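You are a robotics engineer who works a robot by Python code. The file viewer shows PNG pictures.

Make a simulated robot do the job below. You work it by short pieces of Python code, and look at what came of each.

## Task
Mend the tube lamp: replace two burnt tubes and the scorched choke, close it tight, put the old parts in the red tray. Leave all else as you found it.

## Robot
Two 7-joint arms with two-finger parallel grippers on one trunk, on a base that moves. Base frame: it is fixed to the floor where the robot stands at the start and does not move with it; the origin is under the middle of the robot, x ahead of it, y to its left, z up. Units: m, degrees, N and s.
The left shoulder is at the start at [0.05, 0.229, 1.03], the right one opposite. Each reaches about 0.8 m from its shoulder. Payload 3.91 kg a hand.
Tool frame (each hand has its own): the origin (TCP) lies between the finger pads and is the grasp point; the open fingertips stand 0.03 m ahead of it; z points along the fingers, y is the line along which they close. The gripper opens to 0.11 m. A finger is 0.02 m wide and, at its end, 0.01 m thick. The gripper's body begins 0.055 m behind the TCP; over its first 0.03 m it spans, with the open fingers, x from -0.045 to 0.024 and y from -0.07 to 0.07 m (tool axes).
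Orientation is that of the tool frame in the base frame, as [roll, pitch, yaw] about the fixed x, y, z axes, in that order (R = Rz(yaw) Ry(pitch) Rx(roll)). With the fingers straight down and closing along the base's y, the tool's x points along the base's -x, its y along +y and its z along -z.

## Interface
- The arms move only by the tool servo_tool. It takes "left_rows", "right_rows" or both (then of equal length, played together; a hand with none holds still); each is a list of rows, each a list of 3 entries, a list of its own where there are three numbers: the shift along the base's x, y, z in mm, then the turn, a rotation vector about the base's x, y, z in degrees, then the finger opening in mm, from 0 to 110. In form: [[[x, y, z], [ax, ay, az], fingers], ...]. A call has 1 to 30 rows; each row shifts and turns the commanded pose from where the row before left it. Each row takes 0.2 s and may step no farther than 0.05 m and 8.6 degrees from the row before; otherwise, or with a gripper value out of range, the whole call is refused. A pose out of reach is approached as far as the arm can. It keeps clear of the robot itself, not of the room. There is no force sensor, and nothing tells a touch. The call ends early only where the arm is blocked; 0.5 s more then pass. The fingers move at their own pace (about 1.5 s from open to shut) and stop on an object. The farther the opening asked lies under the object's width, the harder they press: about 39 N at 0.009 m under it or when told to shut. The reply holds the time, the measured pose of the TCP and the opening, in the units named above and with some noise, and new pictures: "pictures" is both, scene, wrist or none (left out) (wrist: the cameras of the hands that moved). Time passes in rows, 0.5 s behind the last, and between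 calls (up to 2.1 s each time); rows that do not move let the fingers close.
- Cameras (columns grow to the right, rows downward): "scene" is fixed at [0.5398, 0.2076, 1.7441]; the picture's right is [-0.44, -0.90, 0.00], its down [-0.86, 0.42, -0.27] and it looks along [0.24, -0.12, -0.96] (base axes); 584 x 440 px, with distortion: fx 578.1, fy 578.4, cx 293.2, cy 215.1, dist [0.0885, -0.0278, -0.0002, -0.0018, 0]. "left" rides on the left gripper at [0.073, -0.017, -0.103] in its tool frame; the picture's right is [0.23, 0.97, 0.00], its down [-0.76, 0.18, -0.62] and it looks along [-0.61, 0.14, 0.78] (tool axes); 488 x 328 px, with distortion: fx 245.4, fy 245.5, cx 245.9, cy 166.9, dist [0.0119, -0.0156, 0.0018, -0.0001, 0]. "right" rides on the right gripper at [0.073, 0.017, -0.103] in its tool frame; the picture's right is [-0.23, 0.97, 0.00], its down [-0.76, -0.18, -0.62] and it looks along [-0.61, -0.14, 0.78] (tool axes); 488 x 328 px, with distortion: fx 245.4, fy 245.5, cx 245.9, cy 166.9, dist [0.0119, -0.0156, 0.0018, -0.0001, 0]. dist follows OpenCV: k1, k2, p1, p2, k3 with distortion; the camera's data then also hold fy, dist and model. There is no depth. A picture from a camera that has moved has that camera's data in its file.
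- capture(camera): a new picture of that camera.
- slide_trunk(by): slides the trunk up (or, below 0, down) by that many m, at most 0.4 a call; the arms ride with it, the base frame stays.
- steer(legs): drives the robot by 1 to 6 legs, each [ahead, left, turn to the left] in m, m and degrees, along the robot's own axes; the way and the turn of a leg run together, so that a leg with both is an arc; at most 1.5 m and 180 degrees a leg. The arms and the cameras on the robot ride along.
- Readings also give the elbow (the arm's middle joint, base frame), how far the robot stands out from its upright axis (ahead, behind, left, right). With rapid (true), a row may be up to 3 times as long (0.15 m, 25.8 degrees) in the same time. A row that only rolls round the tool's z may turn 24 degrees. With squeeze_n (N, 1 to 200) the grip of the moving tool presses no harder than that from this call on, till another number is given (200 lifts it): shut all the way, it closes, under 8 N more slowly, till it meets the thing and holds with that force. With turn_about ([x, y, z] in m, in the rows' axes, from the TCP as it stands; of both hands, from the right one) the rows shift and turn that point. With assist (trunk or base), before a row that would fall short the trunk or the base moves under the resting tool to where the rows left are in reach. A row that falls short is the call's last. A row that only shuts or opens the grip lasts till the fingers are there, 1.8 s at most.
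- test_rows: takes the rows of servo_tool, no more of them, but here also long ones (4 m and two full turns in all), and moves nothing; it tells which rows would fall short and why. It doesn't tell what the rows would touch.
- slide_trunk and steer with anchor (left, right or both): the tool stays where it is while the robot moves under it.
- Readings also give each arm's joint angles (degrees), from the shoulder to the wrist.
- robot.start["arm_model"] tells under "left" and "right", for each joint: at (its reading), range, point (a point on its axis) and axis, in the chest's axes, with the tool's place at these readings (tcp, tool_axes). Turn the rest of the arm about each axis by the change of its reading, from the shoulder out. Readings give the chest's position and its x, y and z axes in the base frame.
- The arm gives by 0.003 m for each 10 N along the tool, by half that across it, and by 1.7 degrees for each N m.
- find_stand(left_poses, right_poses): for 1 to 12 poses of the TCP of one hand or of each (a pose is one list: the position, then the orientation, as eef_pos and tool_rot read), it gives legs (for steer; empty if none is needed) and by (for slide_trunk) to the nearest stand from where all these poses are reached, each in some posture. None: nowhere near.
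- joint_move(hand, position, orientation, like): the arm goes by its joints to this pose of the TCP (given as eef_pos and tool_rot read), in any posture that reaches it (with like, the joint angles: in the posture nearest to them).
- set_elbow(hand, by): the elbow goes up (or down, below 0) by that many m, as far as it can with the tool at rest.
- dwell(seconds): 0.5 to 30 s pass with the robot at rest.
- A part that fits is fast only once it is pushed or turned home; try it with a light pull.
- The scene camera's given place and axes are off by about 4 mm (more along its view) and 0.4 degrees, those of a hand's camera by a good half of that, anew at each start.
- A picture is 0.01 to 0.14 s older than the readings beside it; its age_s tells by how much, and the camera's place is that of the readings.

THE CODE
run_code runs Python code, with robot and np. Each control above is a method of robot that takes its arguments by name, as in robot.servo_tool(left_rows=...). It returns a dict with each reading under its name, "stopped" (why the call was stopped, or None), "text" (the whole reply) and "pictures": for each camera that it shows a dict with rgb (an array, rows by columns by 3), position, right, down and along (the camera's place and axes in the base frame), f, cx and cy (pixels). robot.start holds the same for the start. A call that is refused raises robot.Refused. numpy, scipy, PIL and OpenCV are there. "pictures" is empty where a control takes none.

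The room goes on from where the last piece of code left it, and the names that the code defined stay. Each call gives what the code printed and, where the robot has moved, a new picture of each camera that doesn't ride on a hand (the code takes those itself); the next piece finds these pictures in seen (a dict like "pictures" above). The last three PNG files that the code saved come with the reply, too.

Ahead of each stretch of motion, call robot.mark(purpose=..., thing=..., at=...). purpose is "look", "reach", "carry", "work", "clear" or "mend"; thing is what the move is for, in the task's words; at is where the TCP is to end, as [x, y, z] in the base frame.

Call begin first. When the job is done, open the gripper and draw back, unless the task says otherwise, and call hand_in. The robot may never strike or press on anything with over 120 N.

Request:
begin()

```text
The code runs in /workdir/runs/start0.
time_s: 0.0
left_eef_pos: [0.5027, 0.2987, 1.0501]
left_tool_rot: [-180.0, 0.0, 180.0]
left_grip_width: 0.1099
left_joint angles: [109.4, 45.0, -80.9, 76.3, -81.2, 115.2, -145.5]
left_elbow: [0.2691, 0.4341, 1.1077]
right_eef_pos: [0.3828, -0.1637, 1.0291]
right_tool_rot: [180.0, 0.0, -180.0]
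right_grip_width: 0.1103
right_joint angles: [114.4, 43.2, -83.7, 108.7, -65.1, 105.3, -110.1]
right_elbow: [0.268, -0.4272, 1.1343]
trunk travel left (down, up): [-0.25, 0.253]
robot x, y, heading: [-0.0009, -0.0052, 0.1]
stands out: [0.551, 0.295, 0.499, 0.488]
chest position: [-0.0007, 0.0003, 1.031]
chest axes: [[1.0, 0.0, 0.0], [0.0, 1.0, 0.0], [0.0, 0.0, 1.0]]
at 0 s; pictures: scene
```

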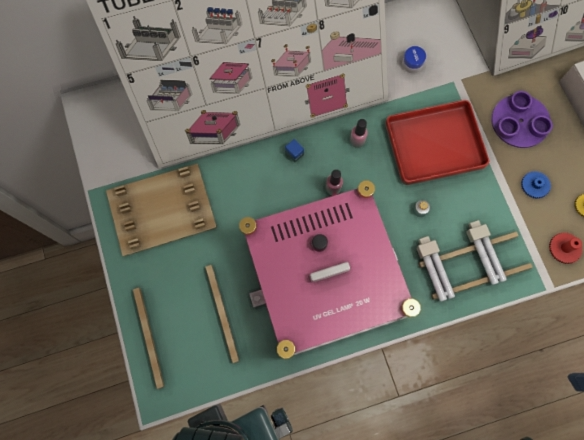

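```python
from PIL import Image
import cv2, json
print(robot.start.keys())
print(robot.start['arm_model'])
def save(p,name,scale=1):
    im=Image.fromarray(p['rgb'])
    if scale!=1: im=im.resize((int(im.width*scale),int(im.height*scale)),Image.LANCZOS)
    im.save(name)
P={}
for c in ['scene','left','right']:
    r=robot.capture(camera=c)
    p=r['pictures'][c]
    P[c]=p
    print(c,{k:v for k,v in p.items() if k!='rgb'})
    save(p,c+'.png',2.5)
```

```text
dict_keys(['stopped', 'text', 'time_s', 'left_eef_pos', 'left_tool_rot', 'left_grip_width', 'left_joint angles', 'left_elbow', 'right_eef_pos', 'right_tool_rot', 'right_grip_width', 'right_joint angles', 'right_elbow', 'trunk travel left (down, up)', 'robot x, y, heading', 'stands out', 'chest position', 'chest axes', 'pictures', 'arm_model'])
{'left': {'at': [109.37, 45.0, -80.9, 76.34, -81.21, 115.16, -145.5], 'range': [[-66.0, 170.0], [-23.0, 147.0], [-147.0, 147.0], [2.0, 144.0], [-164.0, 164.0], [-115.0, 115.0], [-172.0, 172.0]], 'point': [[0.05, 0.1646, 0.0], [0.05, 0.229, 0.0], [0.112, 0.2948, 0.0218], [0.2689, 0.4342, 0.0803], [0.3507, 0.4022, 0.1239], [0.503, 0.2978, 0.2107], [0.503, 0.2978, 0.1557]], 'axis': [[0.0, -1.0, 0.0], [-0.3316, 0.0, 0.9434], [-0.6671, -0.7071, -0.2345], [0.433, -0.1118, -0.8945], [-0.7466, 0.5115, -0.4253], [0.5653, 0.8249, -0.0003], [0.0, 0.0004, 1.0]], 'slides': [False, False, False, False, False, False, False], 'tcp': [0.503, 0.2977, 0.0207], 'tool_axes': [[-1.0, -0.0013, 0.0], [-0.0013, 1.0, -0.0004], [0.0, -0.0004, -1.0]]}, 'right': {'at': [114.36, 43.17, -83.73, 108.66, -65.06, 105.29, -110.11], 'range': [[-66.0, 170.0], [-23.0, 147.0], [-147.0, 147.0], [2.0, 144.0], [-164.0, 164.0], [-115.0, 115.0], [-172.0, 172.0]], 'point': [[0.05, -0.1646, 0.0], [0.05, -0.229, 0.0], [0.1118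, -0.2926, 0.028], [0.2674, -0.4266, 0.1009], [0.3156, -0.348, 0.1343], [0.3832, -0.1632, 0.1881], [0.3832, -0.1632, 0.1331]], 'axis': [[0.0, -1.0, 0.0], [0.4125, 0.0, -0.911], [0.6644, -0.6842, 0.3008], [-0.4781, -0.0796, 0.8747], [0.3317, 0.9057, 0.2638], [-0.939, 0.3439, 0.0001], [-0.0001, 0.0001, -1.0]], 'slides': [False, False, False, False, False, False, False], 'tcp': [0.3832, -0.1632, -0.0019], 'tool_axes': [[-1.0, 0.0001, 0.0001], [0.0001, 1.0, 0.0001], [-0.0001, 0.0001, -1.0]]}}
scene {'position': array([0.5398, 0.2076, 1.7441]), 'right': array([-0.4391, -0.8985,  0.    ]), 'down': array([-0.865 ,  0.4227, -0.2704]), 'along': array([ 0.243 , -0.1187, -0.9627]), 'f': 578.1, 'cx': 293.2, 'cy': 215.1, 'fy': 578.4, 'dist': array([ 0.0885, -0.0278, -0.0002, -0.0018,  0.    ]), 'model': 'radial', 'age_s': 0.028}
left {'position': array([0.4288, 0.2801, 1.1532]), 'right': array([-2.287e-01,  9.736e-01, -1.000e-04]), 'down': array([0.7618, 0.179 , 0.6226]), 'along': array([ 0.6061,  0.1423, -0.7825]), 'f': 245.4, 'cx': 245.9, 'cy': 166.9, 'fy': 245.5, 'dist': array([ 0.0119, -0.0156,  0.0018, -0.0001,  0.    ]), 'model': 'radial', 'age_s': 0.036}
right {'position': array([ 0.3098, -0.1465,  1.1314]), 'right': array([0.2271, 0.9739, 0.002 ]), 'down': array([ 0.761 , -0.1787,  0.6236]), 'along': array([ 0.6077, -0.1402, -0.7817]), 'f': 245.4, 'cx': 245.9, 'cy': 166.9, 'fy': 245.5, 'dist': array([ 0.0119, -0.0156,  0.0018, -0.0001,  0.    ]), 'model': 'radial', 'age_s': 0.054}
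at 0 s; pictures: scene.png, left.png, right.png
```

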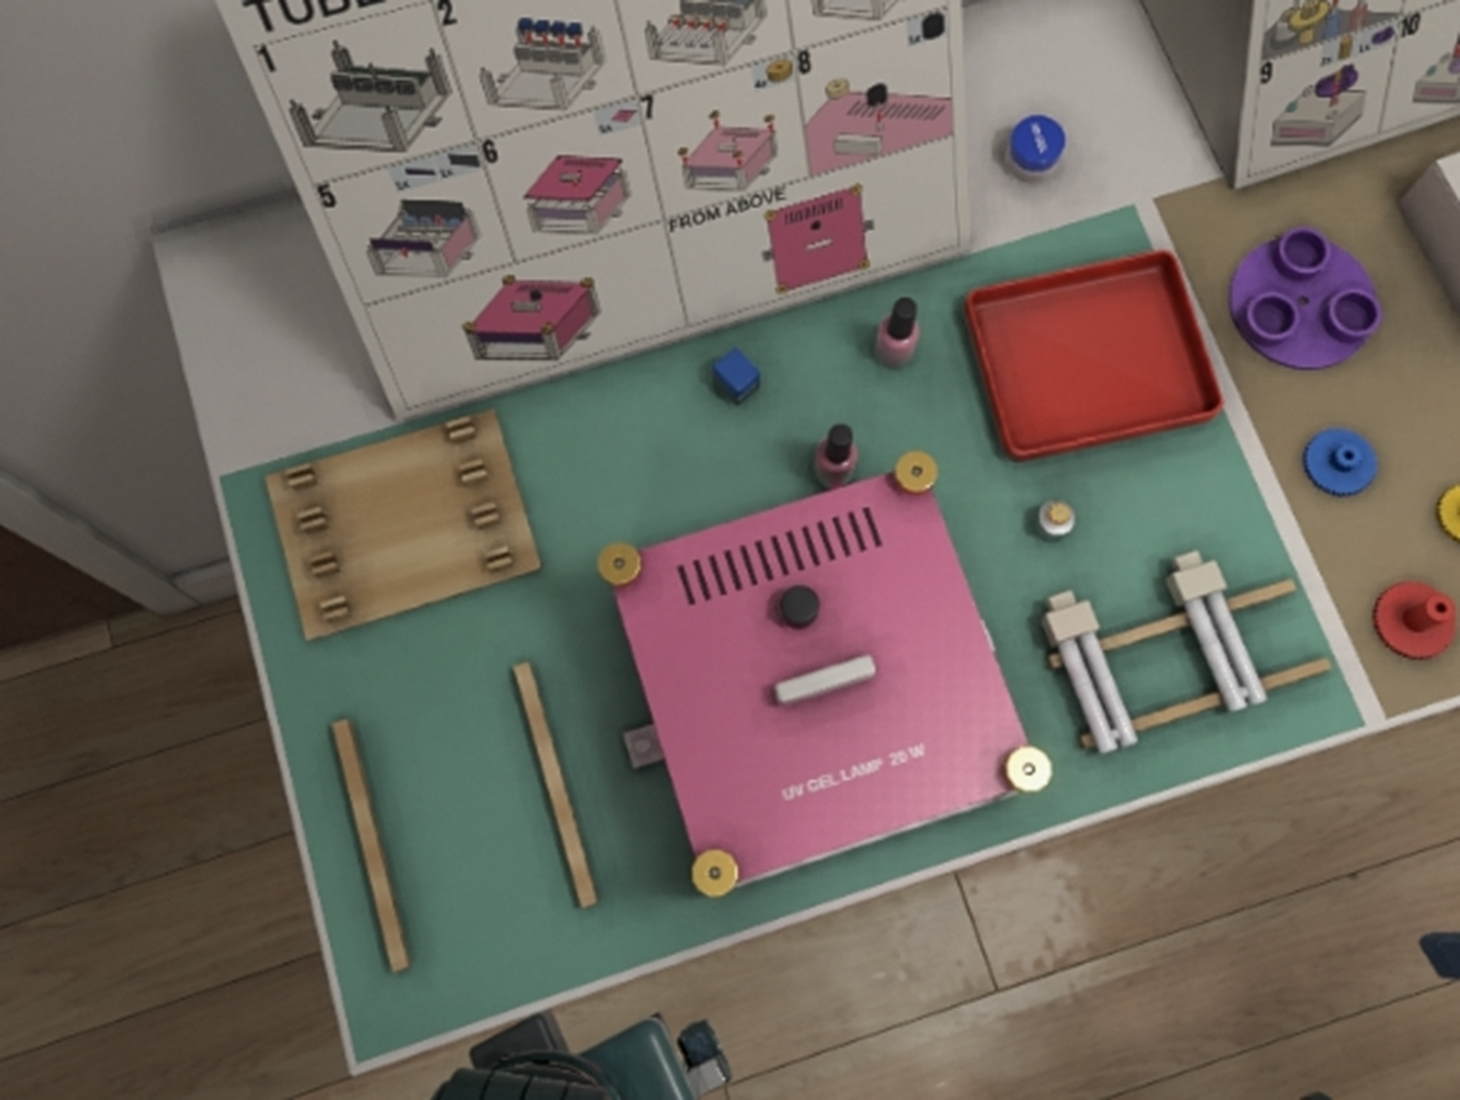

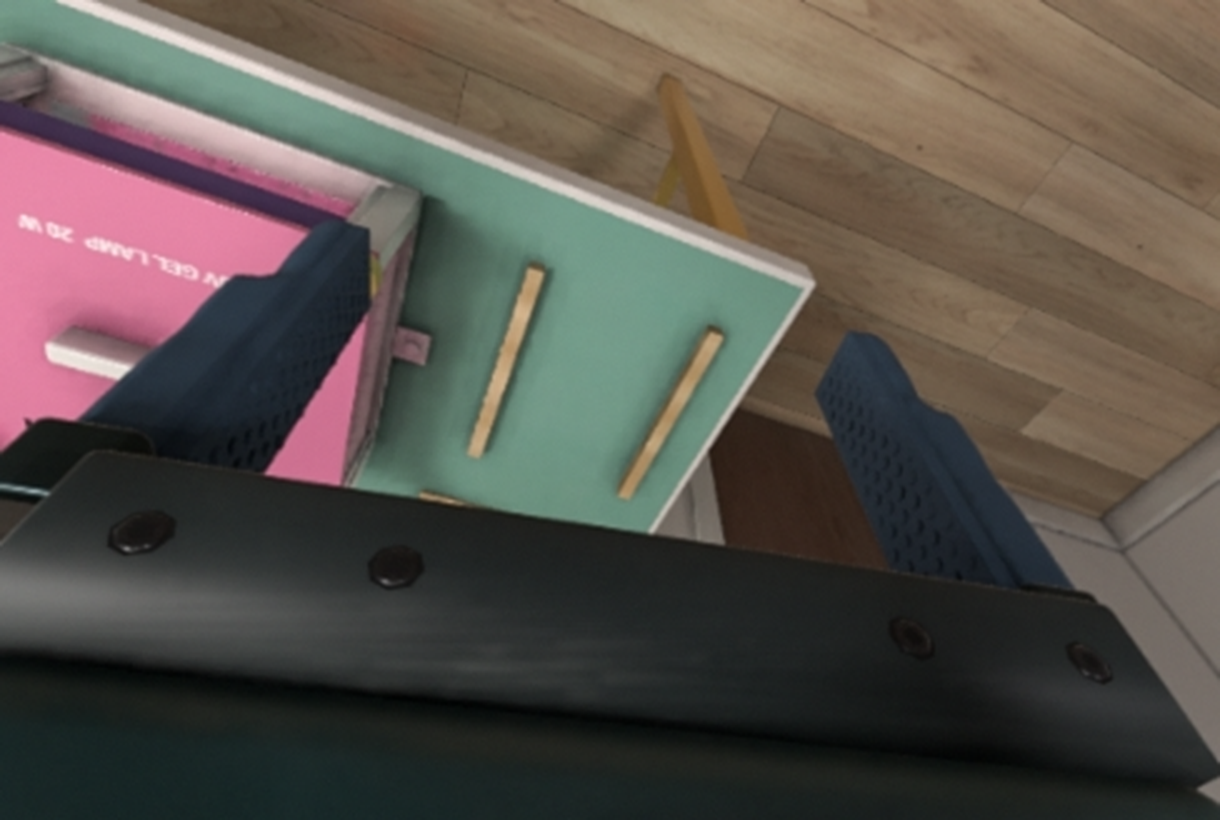

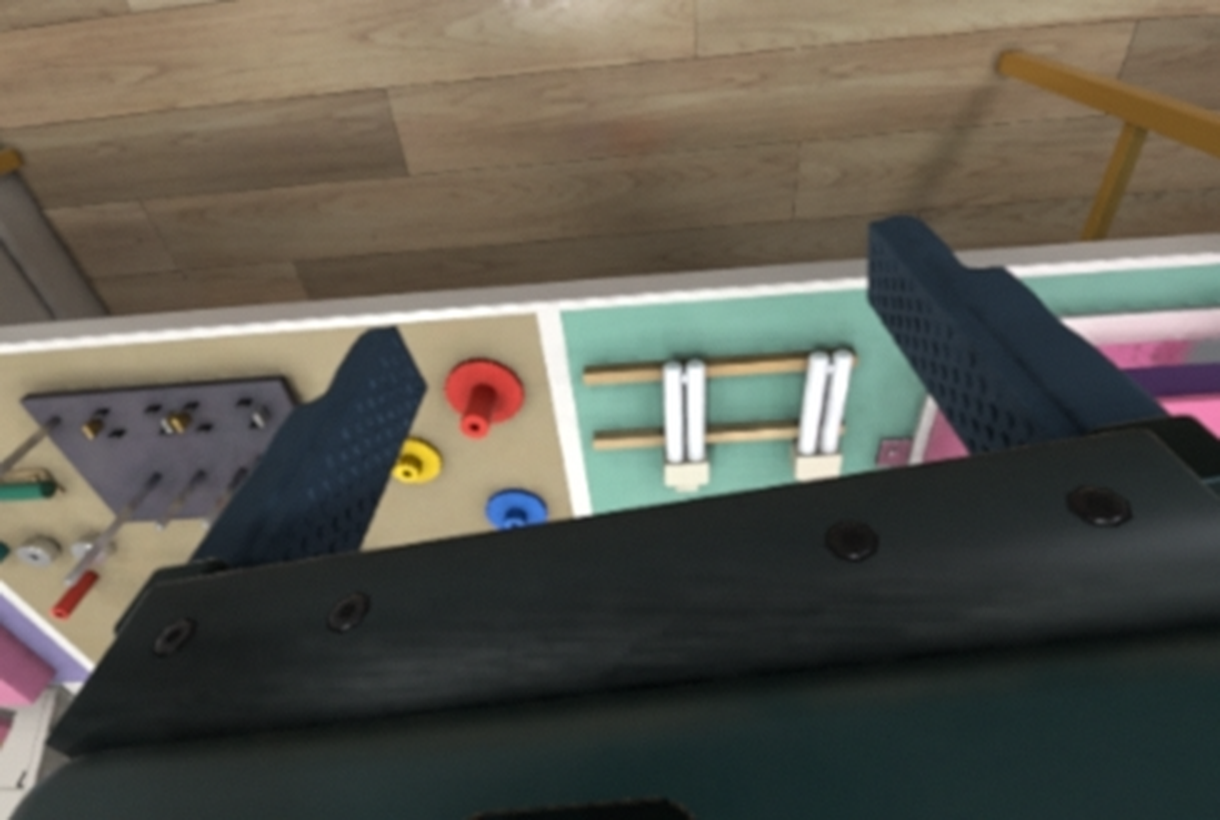

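```python
def cap(c,n=1):
    ps=[robot.capture(camera=c)['pictures'][c] for i in range(n)]
    p=dict(ps[-1])
    p['rgb']=np.clip(np.mean([q['rgb'].astype(float) for q in ps],0)+0.5,0,255).astype(np.uint8)
    for k in ['position','right','down','along']:
        p[k]=np.mean([q[k] for q in ps],0)
    return p
def crop(p,box,name,scale=6):
    im=Image.fromarray(p['rgb'] if isinstance(p,dict) else p).crop(box)
    im=im.resize((int(im.width*scale),int(im.height*scale)),Image.BICUBIC)
    im.save(name)
S0=cap('scene',12)
crop(S0,(85,0,250,130),'a.png',8)
crop(S0,(230,0,400,130),'b.png',8)
crop(S0,(220,120,450,370),'c.png',5)
```

```text
at 0 s; pictures: a.png, b.png, c.png
```

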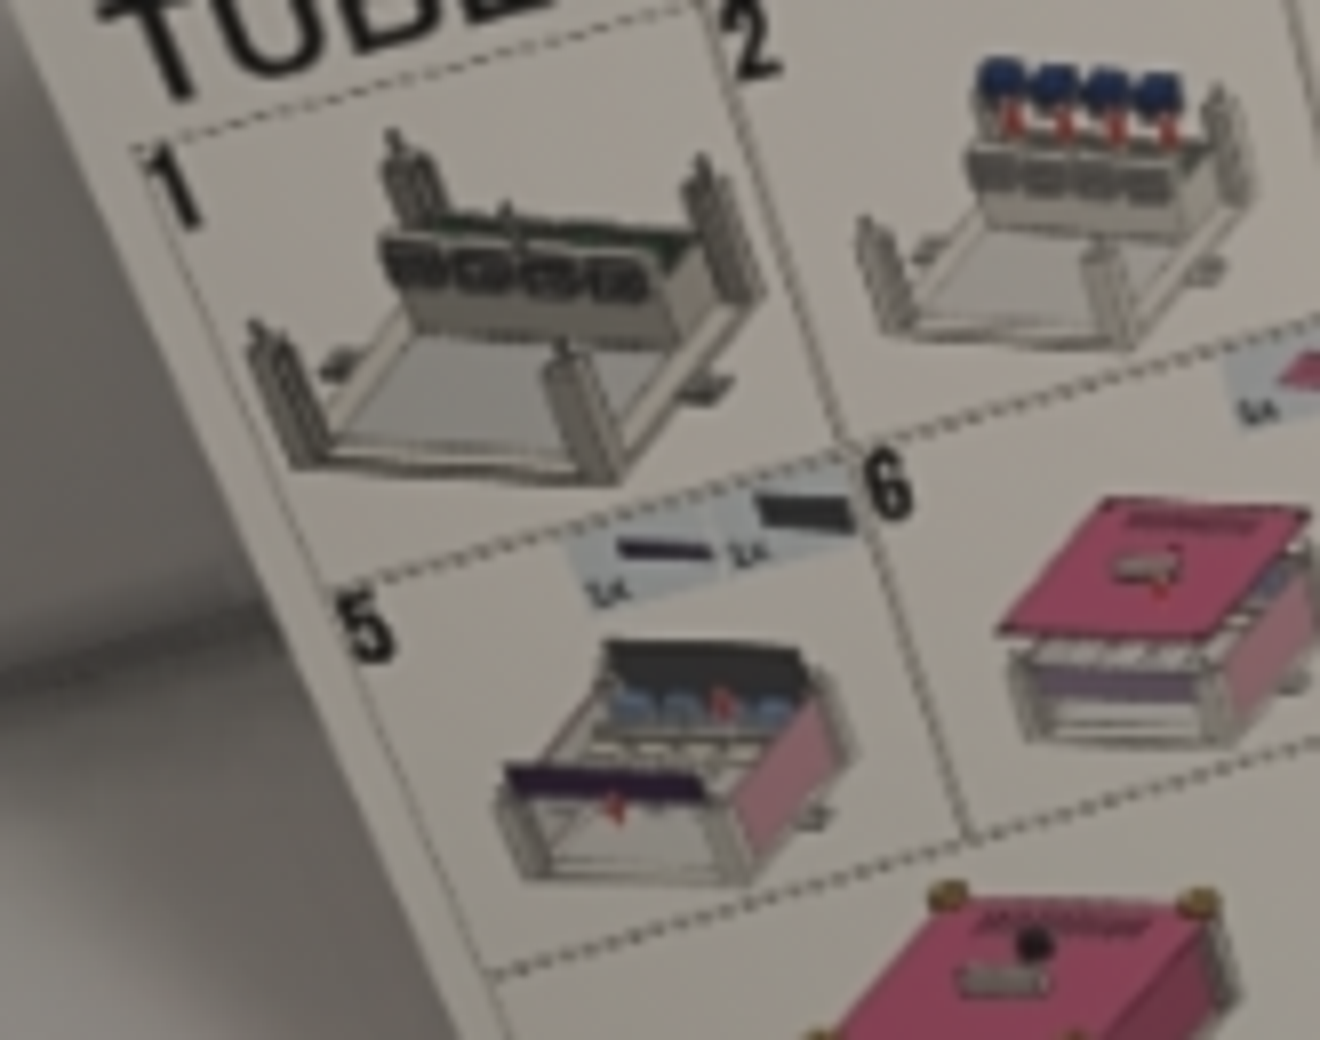

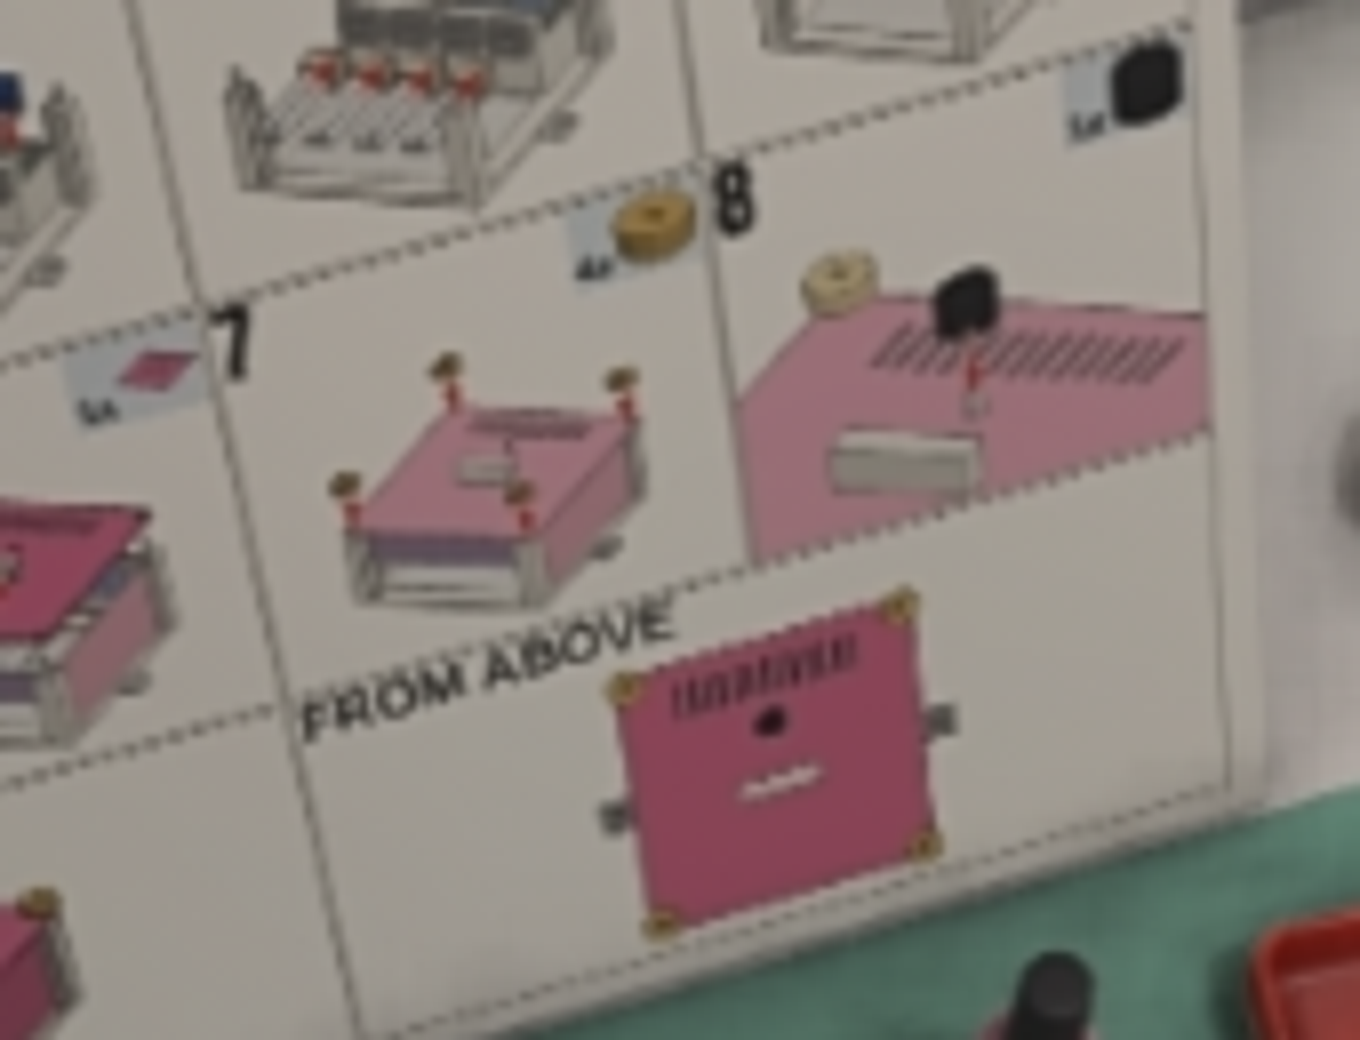

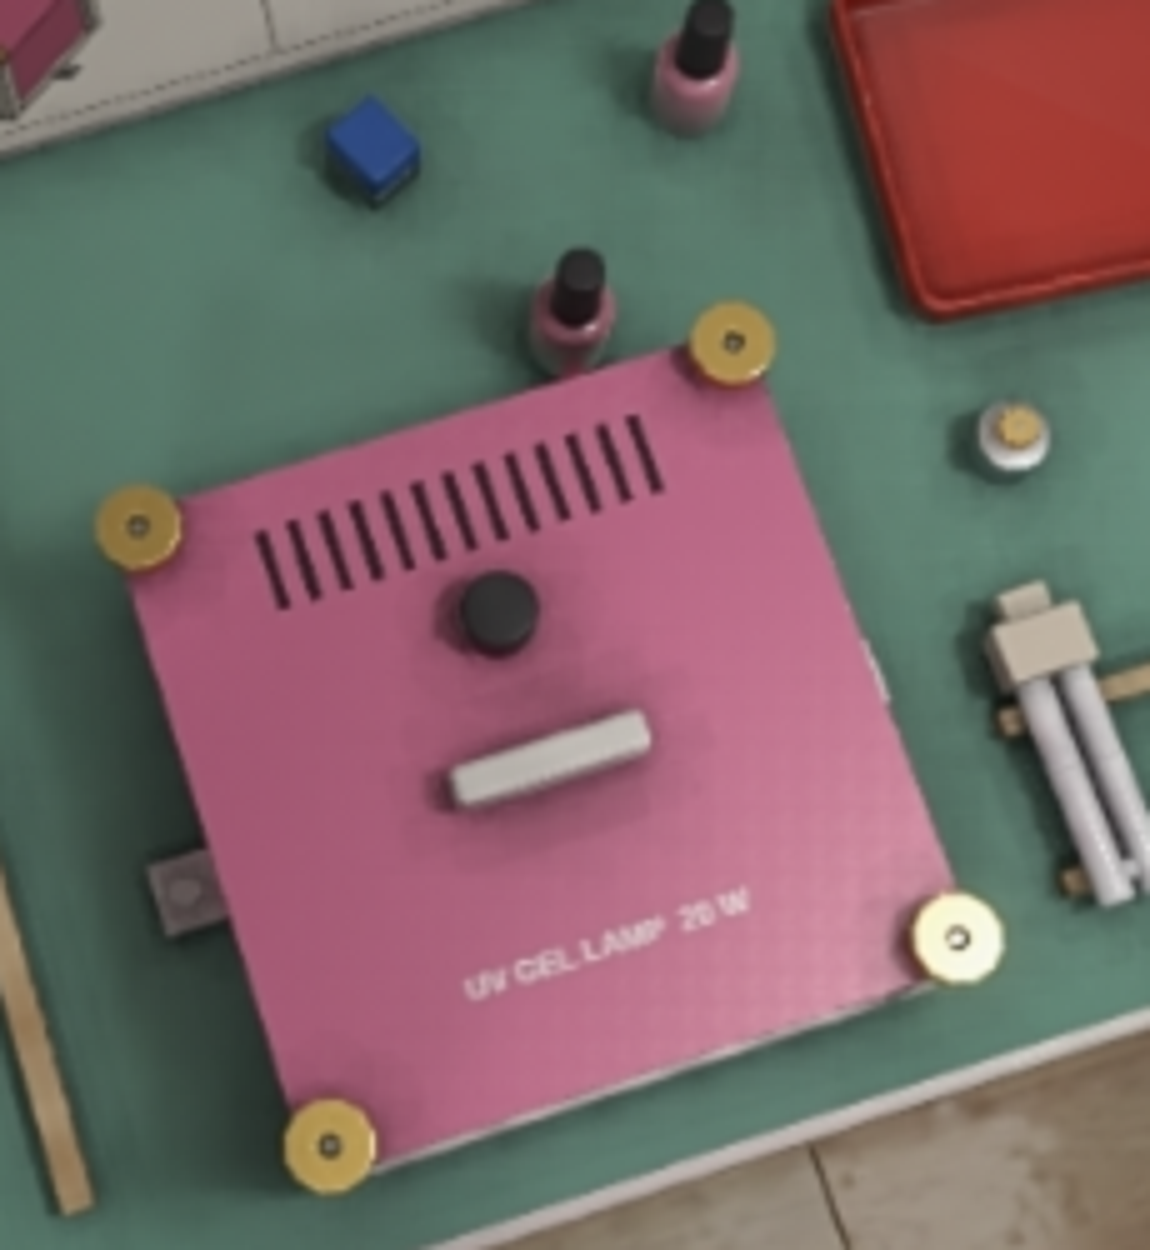

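```python
from scipy.spatial.transform import Rotation as Rot
from scipy.optimize import least_squares
from PIL import ImageDraw
np.set_printoptions(precision=4,suppress=True,linewidth=150)
def Kd(p):
    return np.array([[p['f'],0,p['cx']],[0,p['fy'],p['cy']],[0,0,1]]),np.array(p['dist'],float)
def camR(p):
    M=np.array([p['right'],p['down'],p['along']]).T
    U,s,Vt=np.linalg.svd(M); return U@Vt
def ray(p,u,v):
    K,d=Kd(p)
    xy=cv2.undistortPoints(np.array([[[u,v]]],float),K,d).ravel()
    r=camR(p)@np.array([xy[0],xy[1],1.]); return np.array(p['position']),r/np.linalg.norm(r)
def onz(p,u,v,z):
    o,r=ray(p,u,v); return o+r*(z-o[2])/r[2]
def proj(p,X):
    X=np.atleast_2d(np.array(X,float)); K,d=Kd(p)
    Xc=(X-p['position'])@camR(p)
    uv,_=cv2.projectPoints(Xc,np.zeros(3),np.zeros(3),K,d); uv=uv.reshape(-1,2)
    return uv[0] if len(uv)==1 else uv
def tri(obs):
    A=np.zeros((3,3));b=np.zeros(3)
    for p,u,v in obs:
        o,r=ray(p,u,v); M=np.eye(3)-np.outer(r,r); A+=M;b+=M@o
    X=np.linalg.solve(A,b)
    return X,[np.round(proj(p,X)-[u,v],1) for p,u,v in obs]
def gcrop(p,box,name,scale=6,step=10,pts=None,gain=1.0,gamma=1.0,lines=None):
    rgb=p['rgb'] if isinstance(p,dict) else p
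    rgb=np.clip(255*(rgb/255.*gain)**gamma,0,255).astype(np.uint8)
    im=Image.fromarray(rgb).crop(box)
    im=im.resize((int(im.width*scale),int(im.height*scale)),Image.BICUBIC)
    d=ImageDraw.Draw(im)
    f=lambda u,v:((u-box[0]+0.5)*scale,(v-box[1]+0.5)*scale)
    if step:
        for u in range((box[0]//step+1)*step,box[2],step):
            x=f(u,0)[0]; d.line([(x,0),(x,8)],fill=(255,255,0)); d.text((x-8,9),str(u),fill=(255,255,0))
            for v in range((box[1]//step+1)*step,box[3],step):
                y=f(0,v)[1]; d.point([(x,y),(x+1,y),(x-1,y),(x,y+1),(x,y-1)],fill=(255,255,0))
        for v in range((box[1]//step+1)*step,box[3],step):
            y=f(0,v)[1]; d.line([(0,y),(8,y)],fill=(255,255,0)); d.text((10,y-5),str(v),fill=(255,255,0))
    if pts is not None:
        for u,v in np.atleast_2d(pts):
            x,y=f(u,v); d.line([(x-4,y),(x+4,y)],fill=(0,255,255)); d.line([(x,y-4),(x,y+4)],fill=(0,255,255))
    if lines is not None:
        for L in lines:
            d.line([f(u,v) for u,v in L],fill=(0,255,255))
    im.save(name)
L0=cap('left',8);R0=cap('right',8)
s=lambda x,y,k=2.5:(x/k-0.5,y/k-0.5)
print('mat corner',tri([(S0,*s(358,1063)),(L0,*s(802,287))]))
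print('rail1 near',tri([(S0,*s(586,904)),(L0,*s(536,268))]))
print('rail1 far',tri([(S0,*s(521,665)),(L0,*s(476,456))]))
print('rail2 near',tri([(S0,*s(400,968)),(L0,*s(714,332))]))
print('rail2 far',tri([(S0,*s(340,722)),(L0,*s(625,497))]))
print('mat corner R',tri([(S0,*s(1364,724)),(R0,*s(560,311))]))
print('handle left',tri([(S0,*s(873,664)),(L0,*s(48,350))]))
print('tube1 base',tri([(S0,*s(1071,623)),(R0,*s(817,467))]))
print('tube2 base',tri([(S0,*s(1198,582)),(R0,*s(686,475))]))
gcrop(L0,(0,0,200,200),'a.png',6)
gcrop(R0,(200,100,400,220),'b.png',7)
gcrop(S0,(400,180,560,320),'c.png',8)
```

```text
mat corner (array([0.5833, 0.4465, 0.7734]), [array([ 0.5, -0.6]), array([ 0.6, -0.1])])
rail1 near (array([0.6036, 0.2747, 0.7926]), [array([ 3.6, -0.8]), array([3.3, 1.7])])
rail1 far (array([0.7605, 0.2516, 0.8039]), [array([ 2.3, -0.5]), array([1.9, 0.8])])
rail2 near (array([0.6228, 0.3978, 0.787 ]), [array([ 1.6, -1.3]), array([1.7, 0.1])])
rail2 far (array([0.7794, 0.3726, 0.8013]), [array([ 1.5, -0.8]), array([1.3, 0.3])])
mat corner R (array([ 0.4866, -0.2247,  0.7857]), [array([-0.7,  0.7]), array([-0.8,  0.7])])
handle left (array([0.6425, 0.0608, 0.9089]), [array([3.9, 1.3]), array([5. , 3.5])])
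tube1 base (array([ 0.6252, -0.0774,  0.8208]), [array([-0.3,  0.4]), array([-0.4,  0.3])])
tube2 base (array([ 0.6136, -0.1663,  0.8188]), [array([-0.1,  0.1]), array([-0.1,  0.1])])
at 0 s; pictures: a.png, b.png, c.png
```

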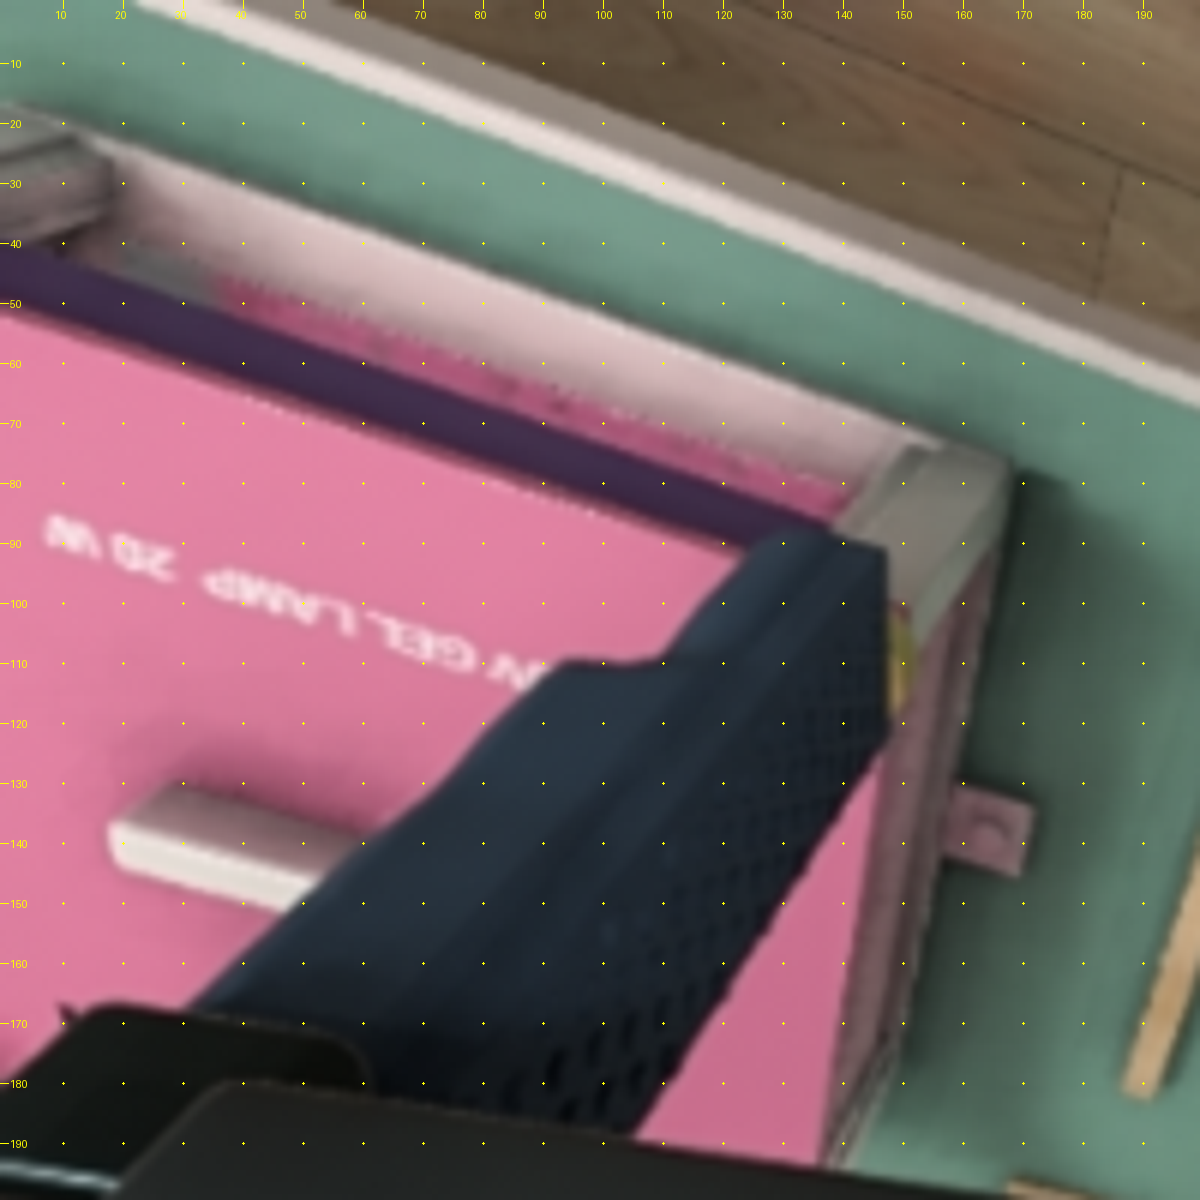

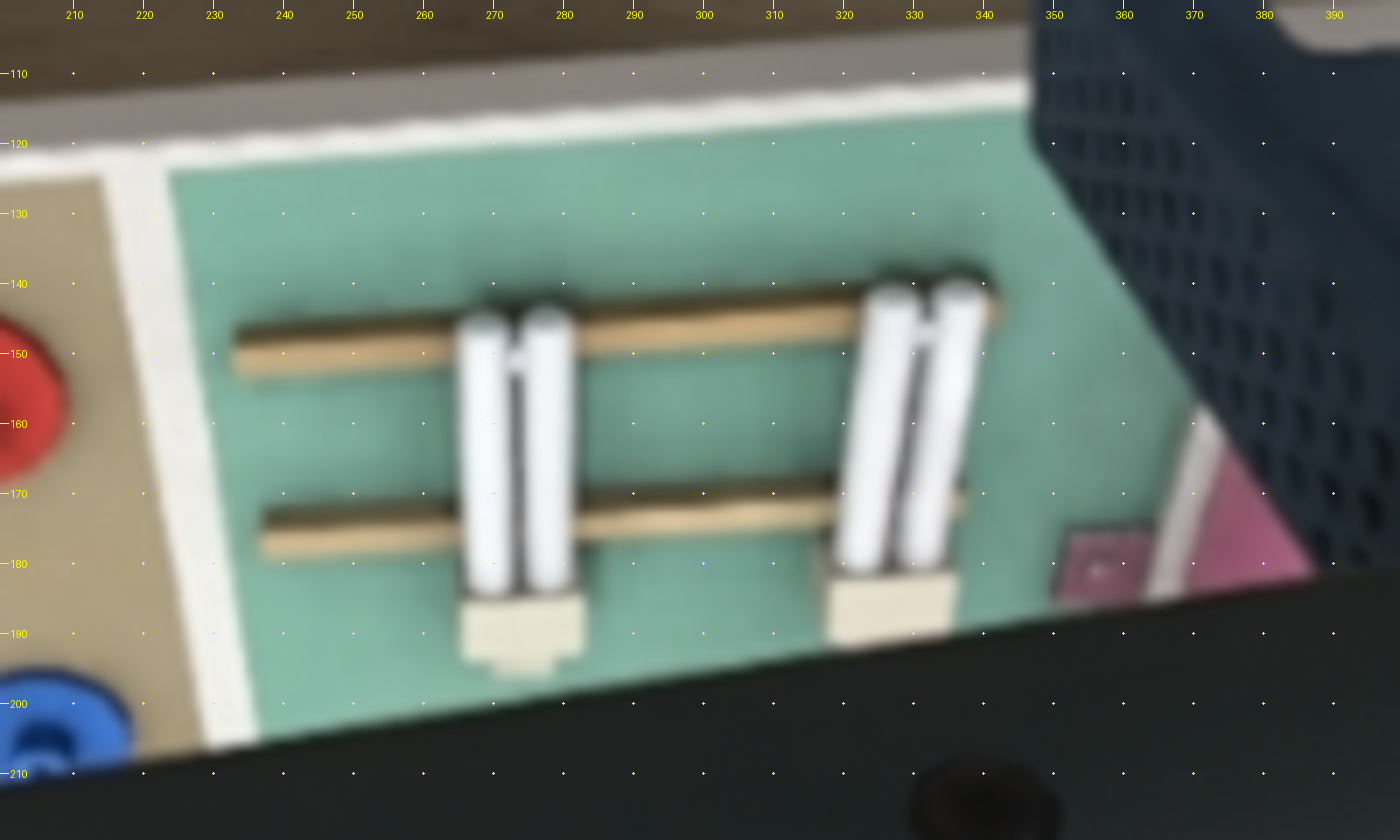

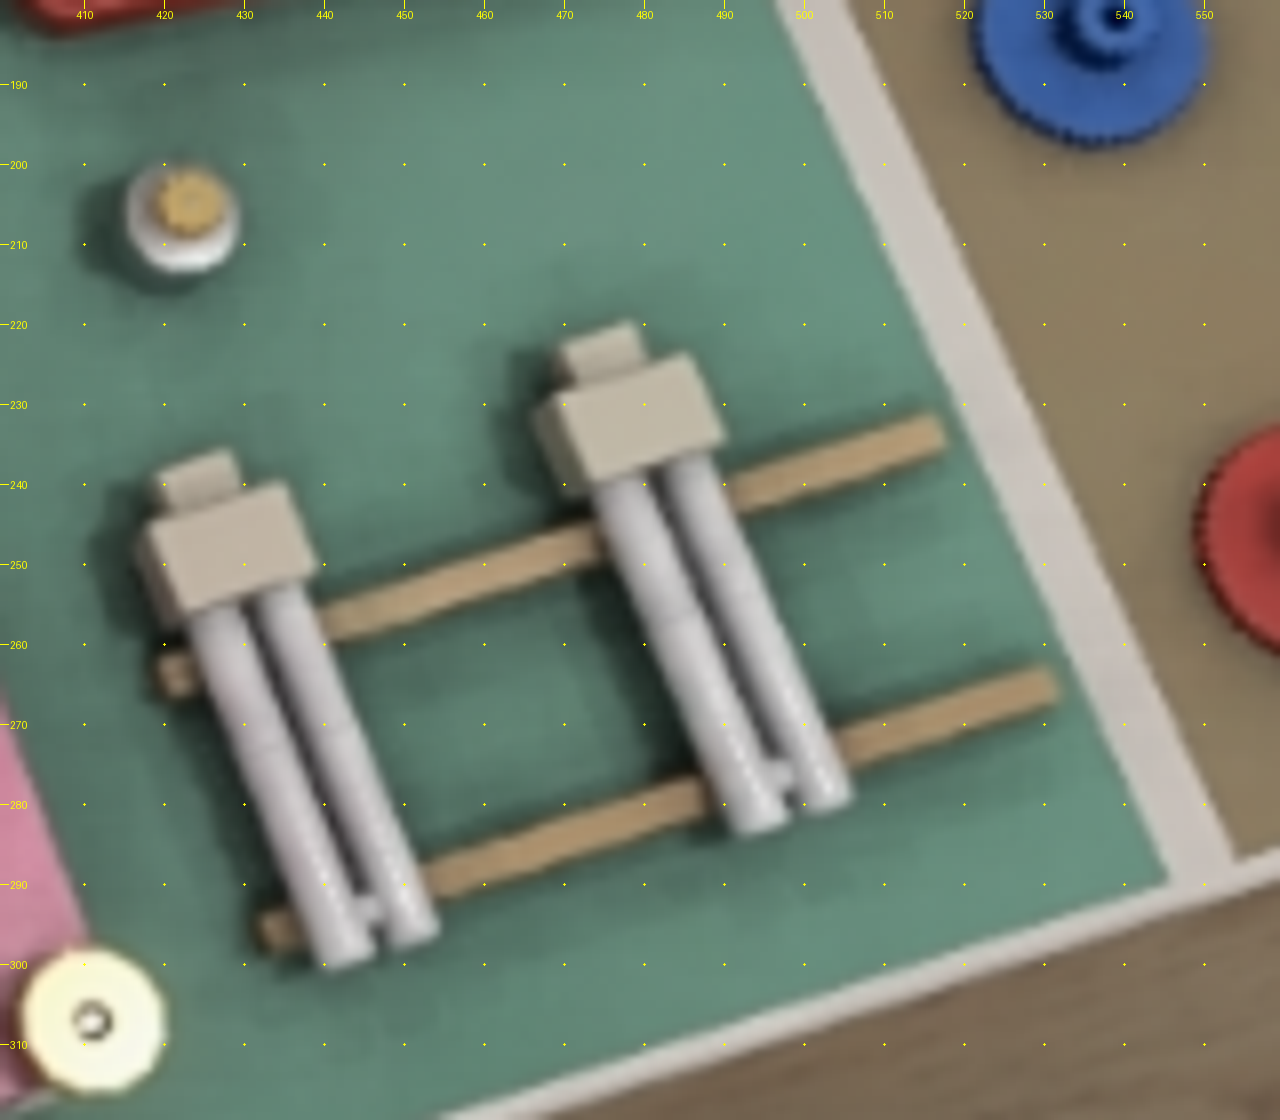

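```python
def ortho(p,z,xr,yr,name=None,res=0.0006,grid=0.05,gain=1.0,gamma=1.0,pts=None,ret=False):
    xs=np.arange(xr[1],xr[0],-res); ys=np.arange(yr[1],yr[0],-res)
    X,Y=np.meshgrid(xs,ys,indexing='ij')
    W=np.stack([X.ravel(),Y.ravel(),np.full(X.size,z)],1)
    Xc=(W-p['position'])@camR(p)
    x=Xc[:,0]/Xc[:,2];y=Xc[:,1]/Xc[:,2];r2=x*x+y*y;k1,k2,p1,p2,k3=p['dist']
    f=1+k1*r2+k2*r2*r2
    u=p['f']*(x*f+2*p1*x*y+p2*(r2+2*x*x))+p['cx'];v=p['fy']*(y*f+p1*(r2+2*y*y)+2*p2*x*y)+p['cy']
    u[(Xc[:,2]<=0)|(r2>2.5)]=-100
    im=cv2.remap(p['rgb'],u.reshape(X.shape).astype(np.float32),v.reshape(X.shape).astype(np.float32),cv2.INTER_CUBIC)
    if ret: return im
    im=np.clip(255*(im/255.*gain)**gamma,0,255).astype(np.uint8)
    im=Image.fromarray(im);d=ImageDraw.Draw(im)
    if grid:
        for gx in np.arange(np.ceil(xr[0]/grid)*grid,xr[1],grid):
            r=(xr[1]-gx)/res; d.text((2,r-5),'%.3f'%gx,fill=(255,255,0))
            for gy in np.arange(np.ceil(yr[0]/grid)*grid,yr[1],grid):
                c=(yr[1]-gy)/res; d.line([(c-2,r),(c+2,r)],fill=(255,255,0)); d.line([(c,r-2),(c,r+2)],fill=(255,255,0))
        for gy in np.arange(np.ceil(yr[0]/grid)*grid,yr[1],grid):
            c=(yr[1]-gy)/res; d.text((c-12,2),'%.3f'%gy,fill=(255,255,0))
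    if pts is not None:
        for q in pts:
            c=(yr[1]-q[1])/res;r=(xr[1]-q[0])/res
            d.line([(c-5,r),(c+5,r)],fill=(0,255,255)); d.line([(c,r-5),(c,r+5)],fill=(0,255,255))
    if name: im.save(name)
    return im
ortho(S0,0.782,(0.42,1.05),(-0.32,0.5),'a.png')
ortho(S0,0.885,(0.5,0.85),(-0.08,0.27),'b.png',res=0.0003,grid=0.02)
nutpx={'FL':(220+330/5-.5,120+1146/5-.5),'FR':(220+958/5-.5,120+938/5-.5),'BL':(220+139/5-.5,120+526/5-.5),'BR':(220+734/5-.5,120+342/5-.5)}
for k,v in nutpx.items(): print(k,v,onz(S0,*v,0.895))
gcrop(S0,(95,155,225,265),'c.png',9)
```

```text
FL (285.5, 348.7) [0.5811 0.1996 0.895 ]
FR (411.1, 307.1) [0.5541 0.0098 0.895 ]
BL (247.3, 224.7) [0.7711 0.1721 0.895 ]
BR (366.3, 187.9) [ 0.7437 -0.0177  0.895 ]
at 0 s; pictures: a.png, b.png, c.png
```

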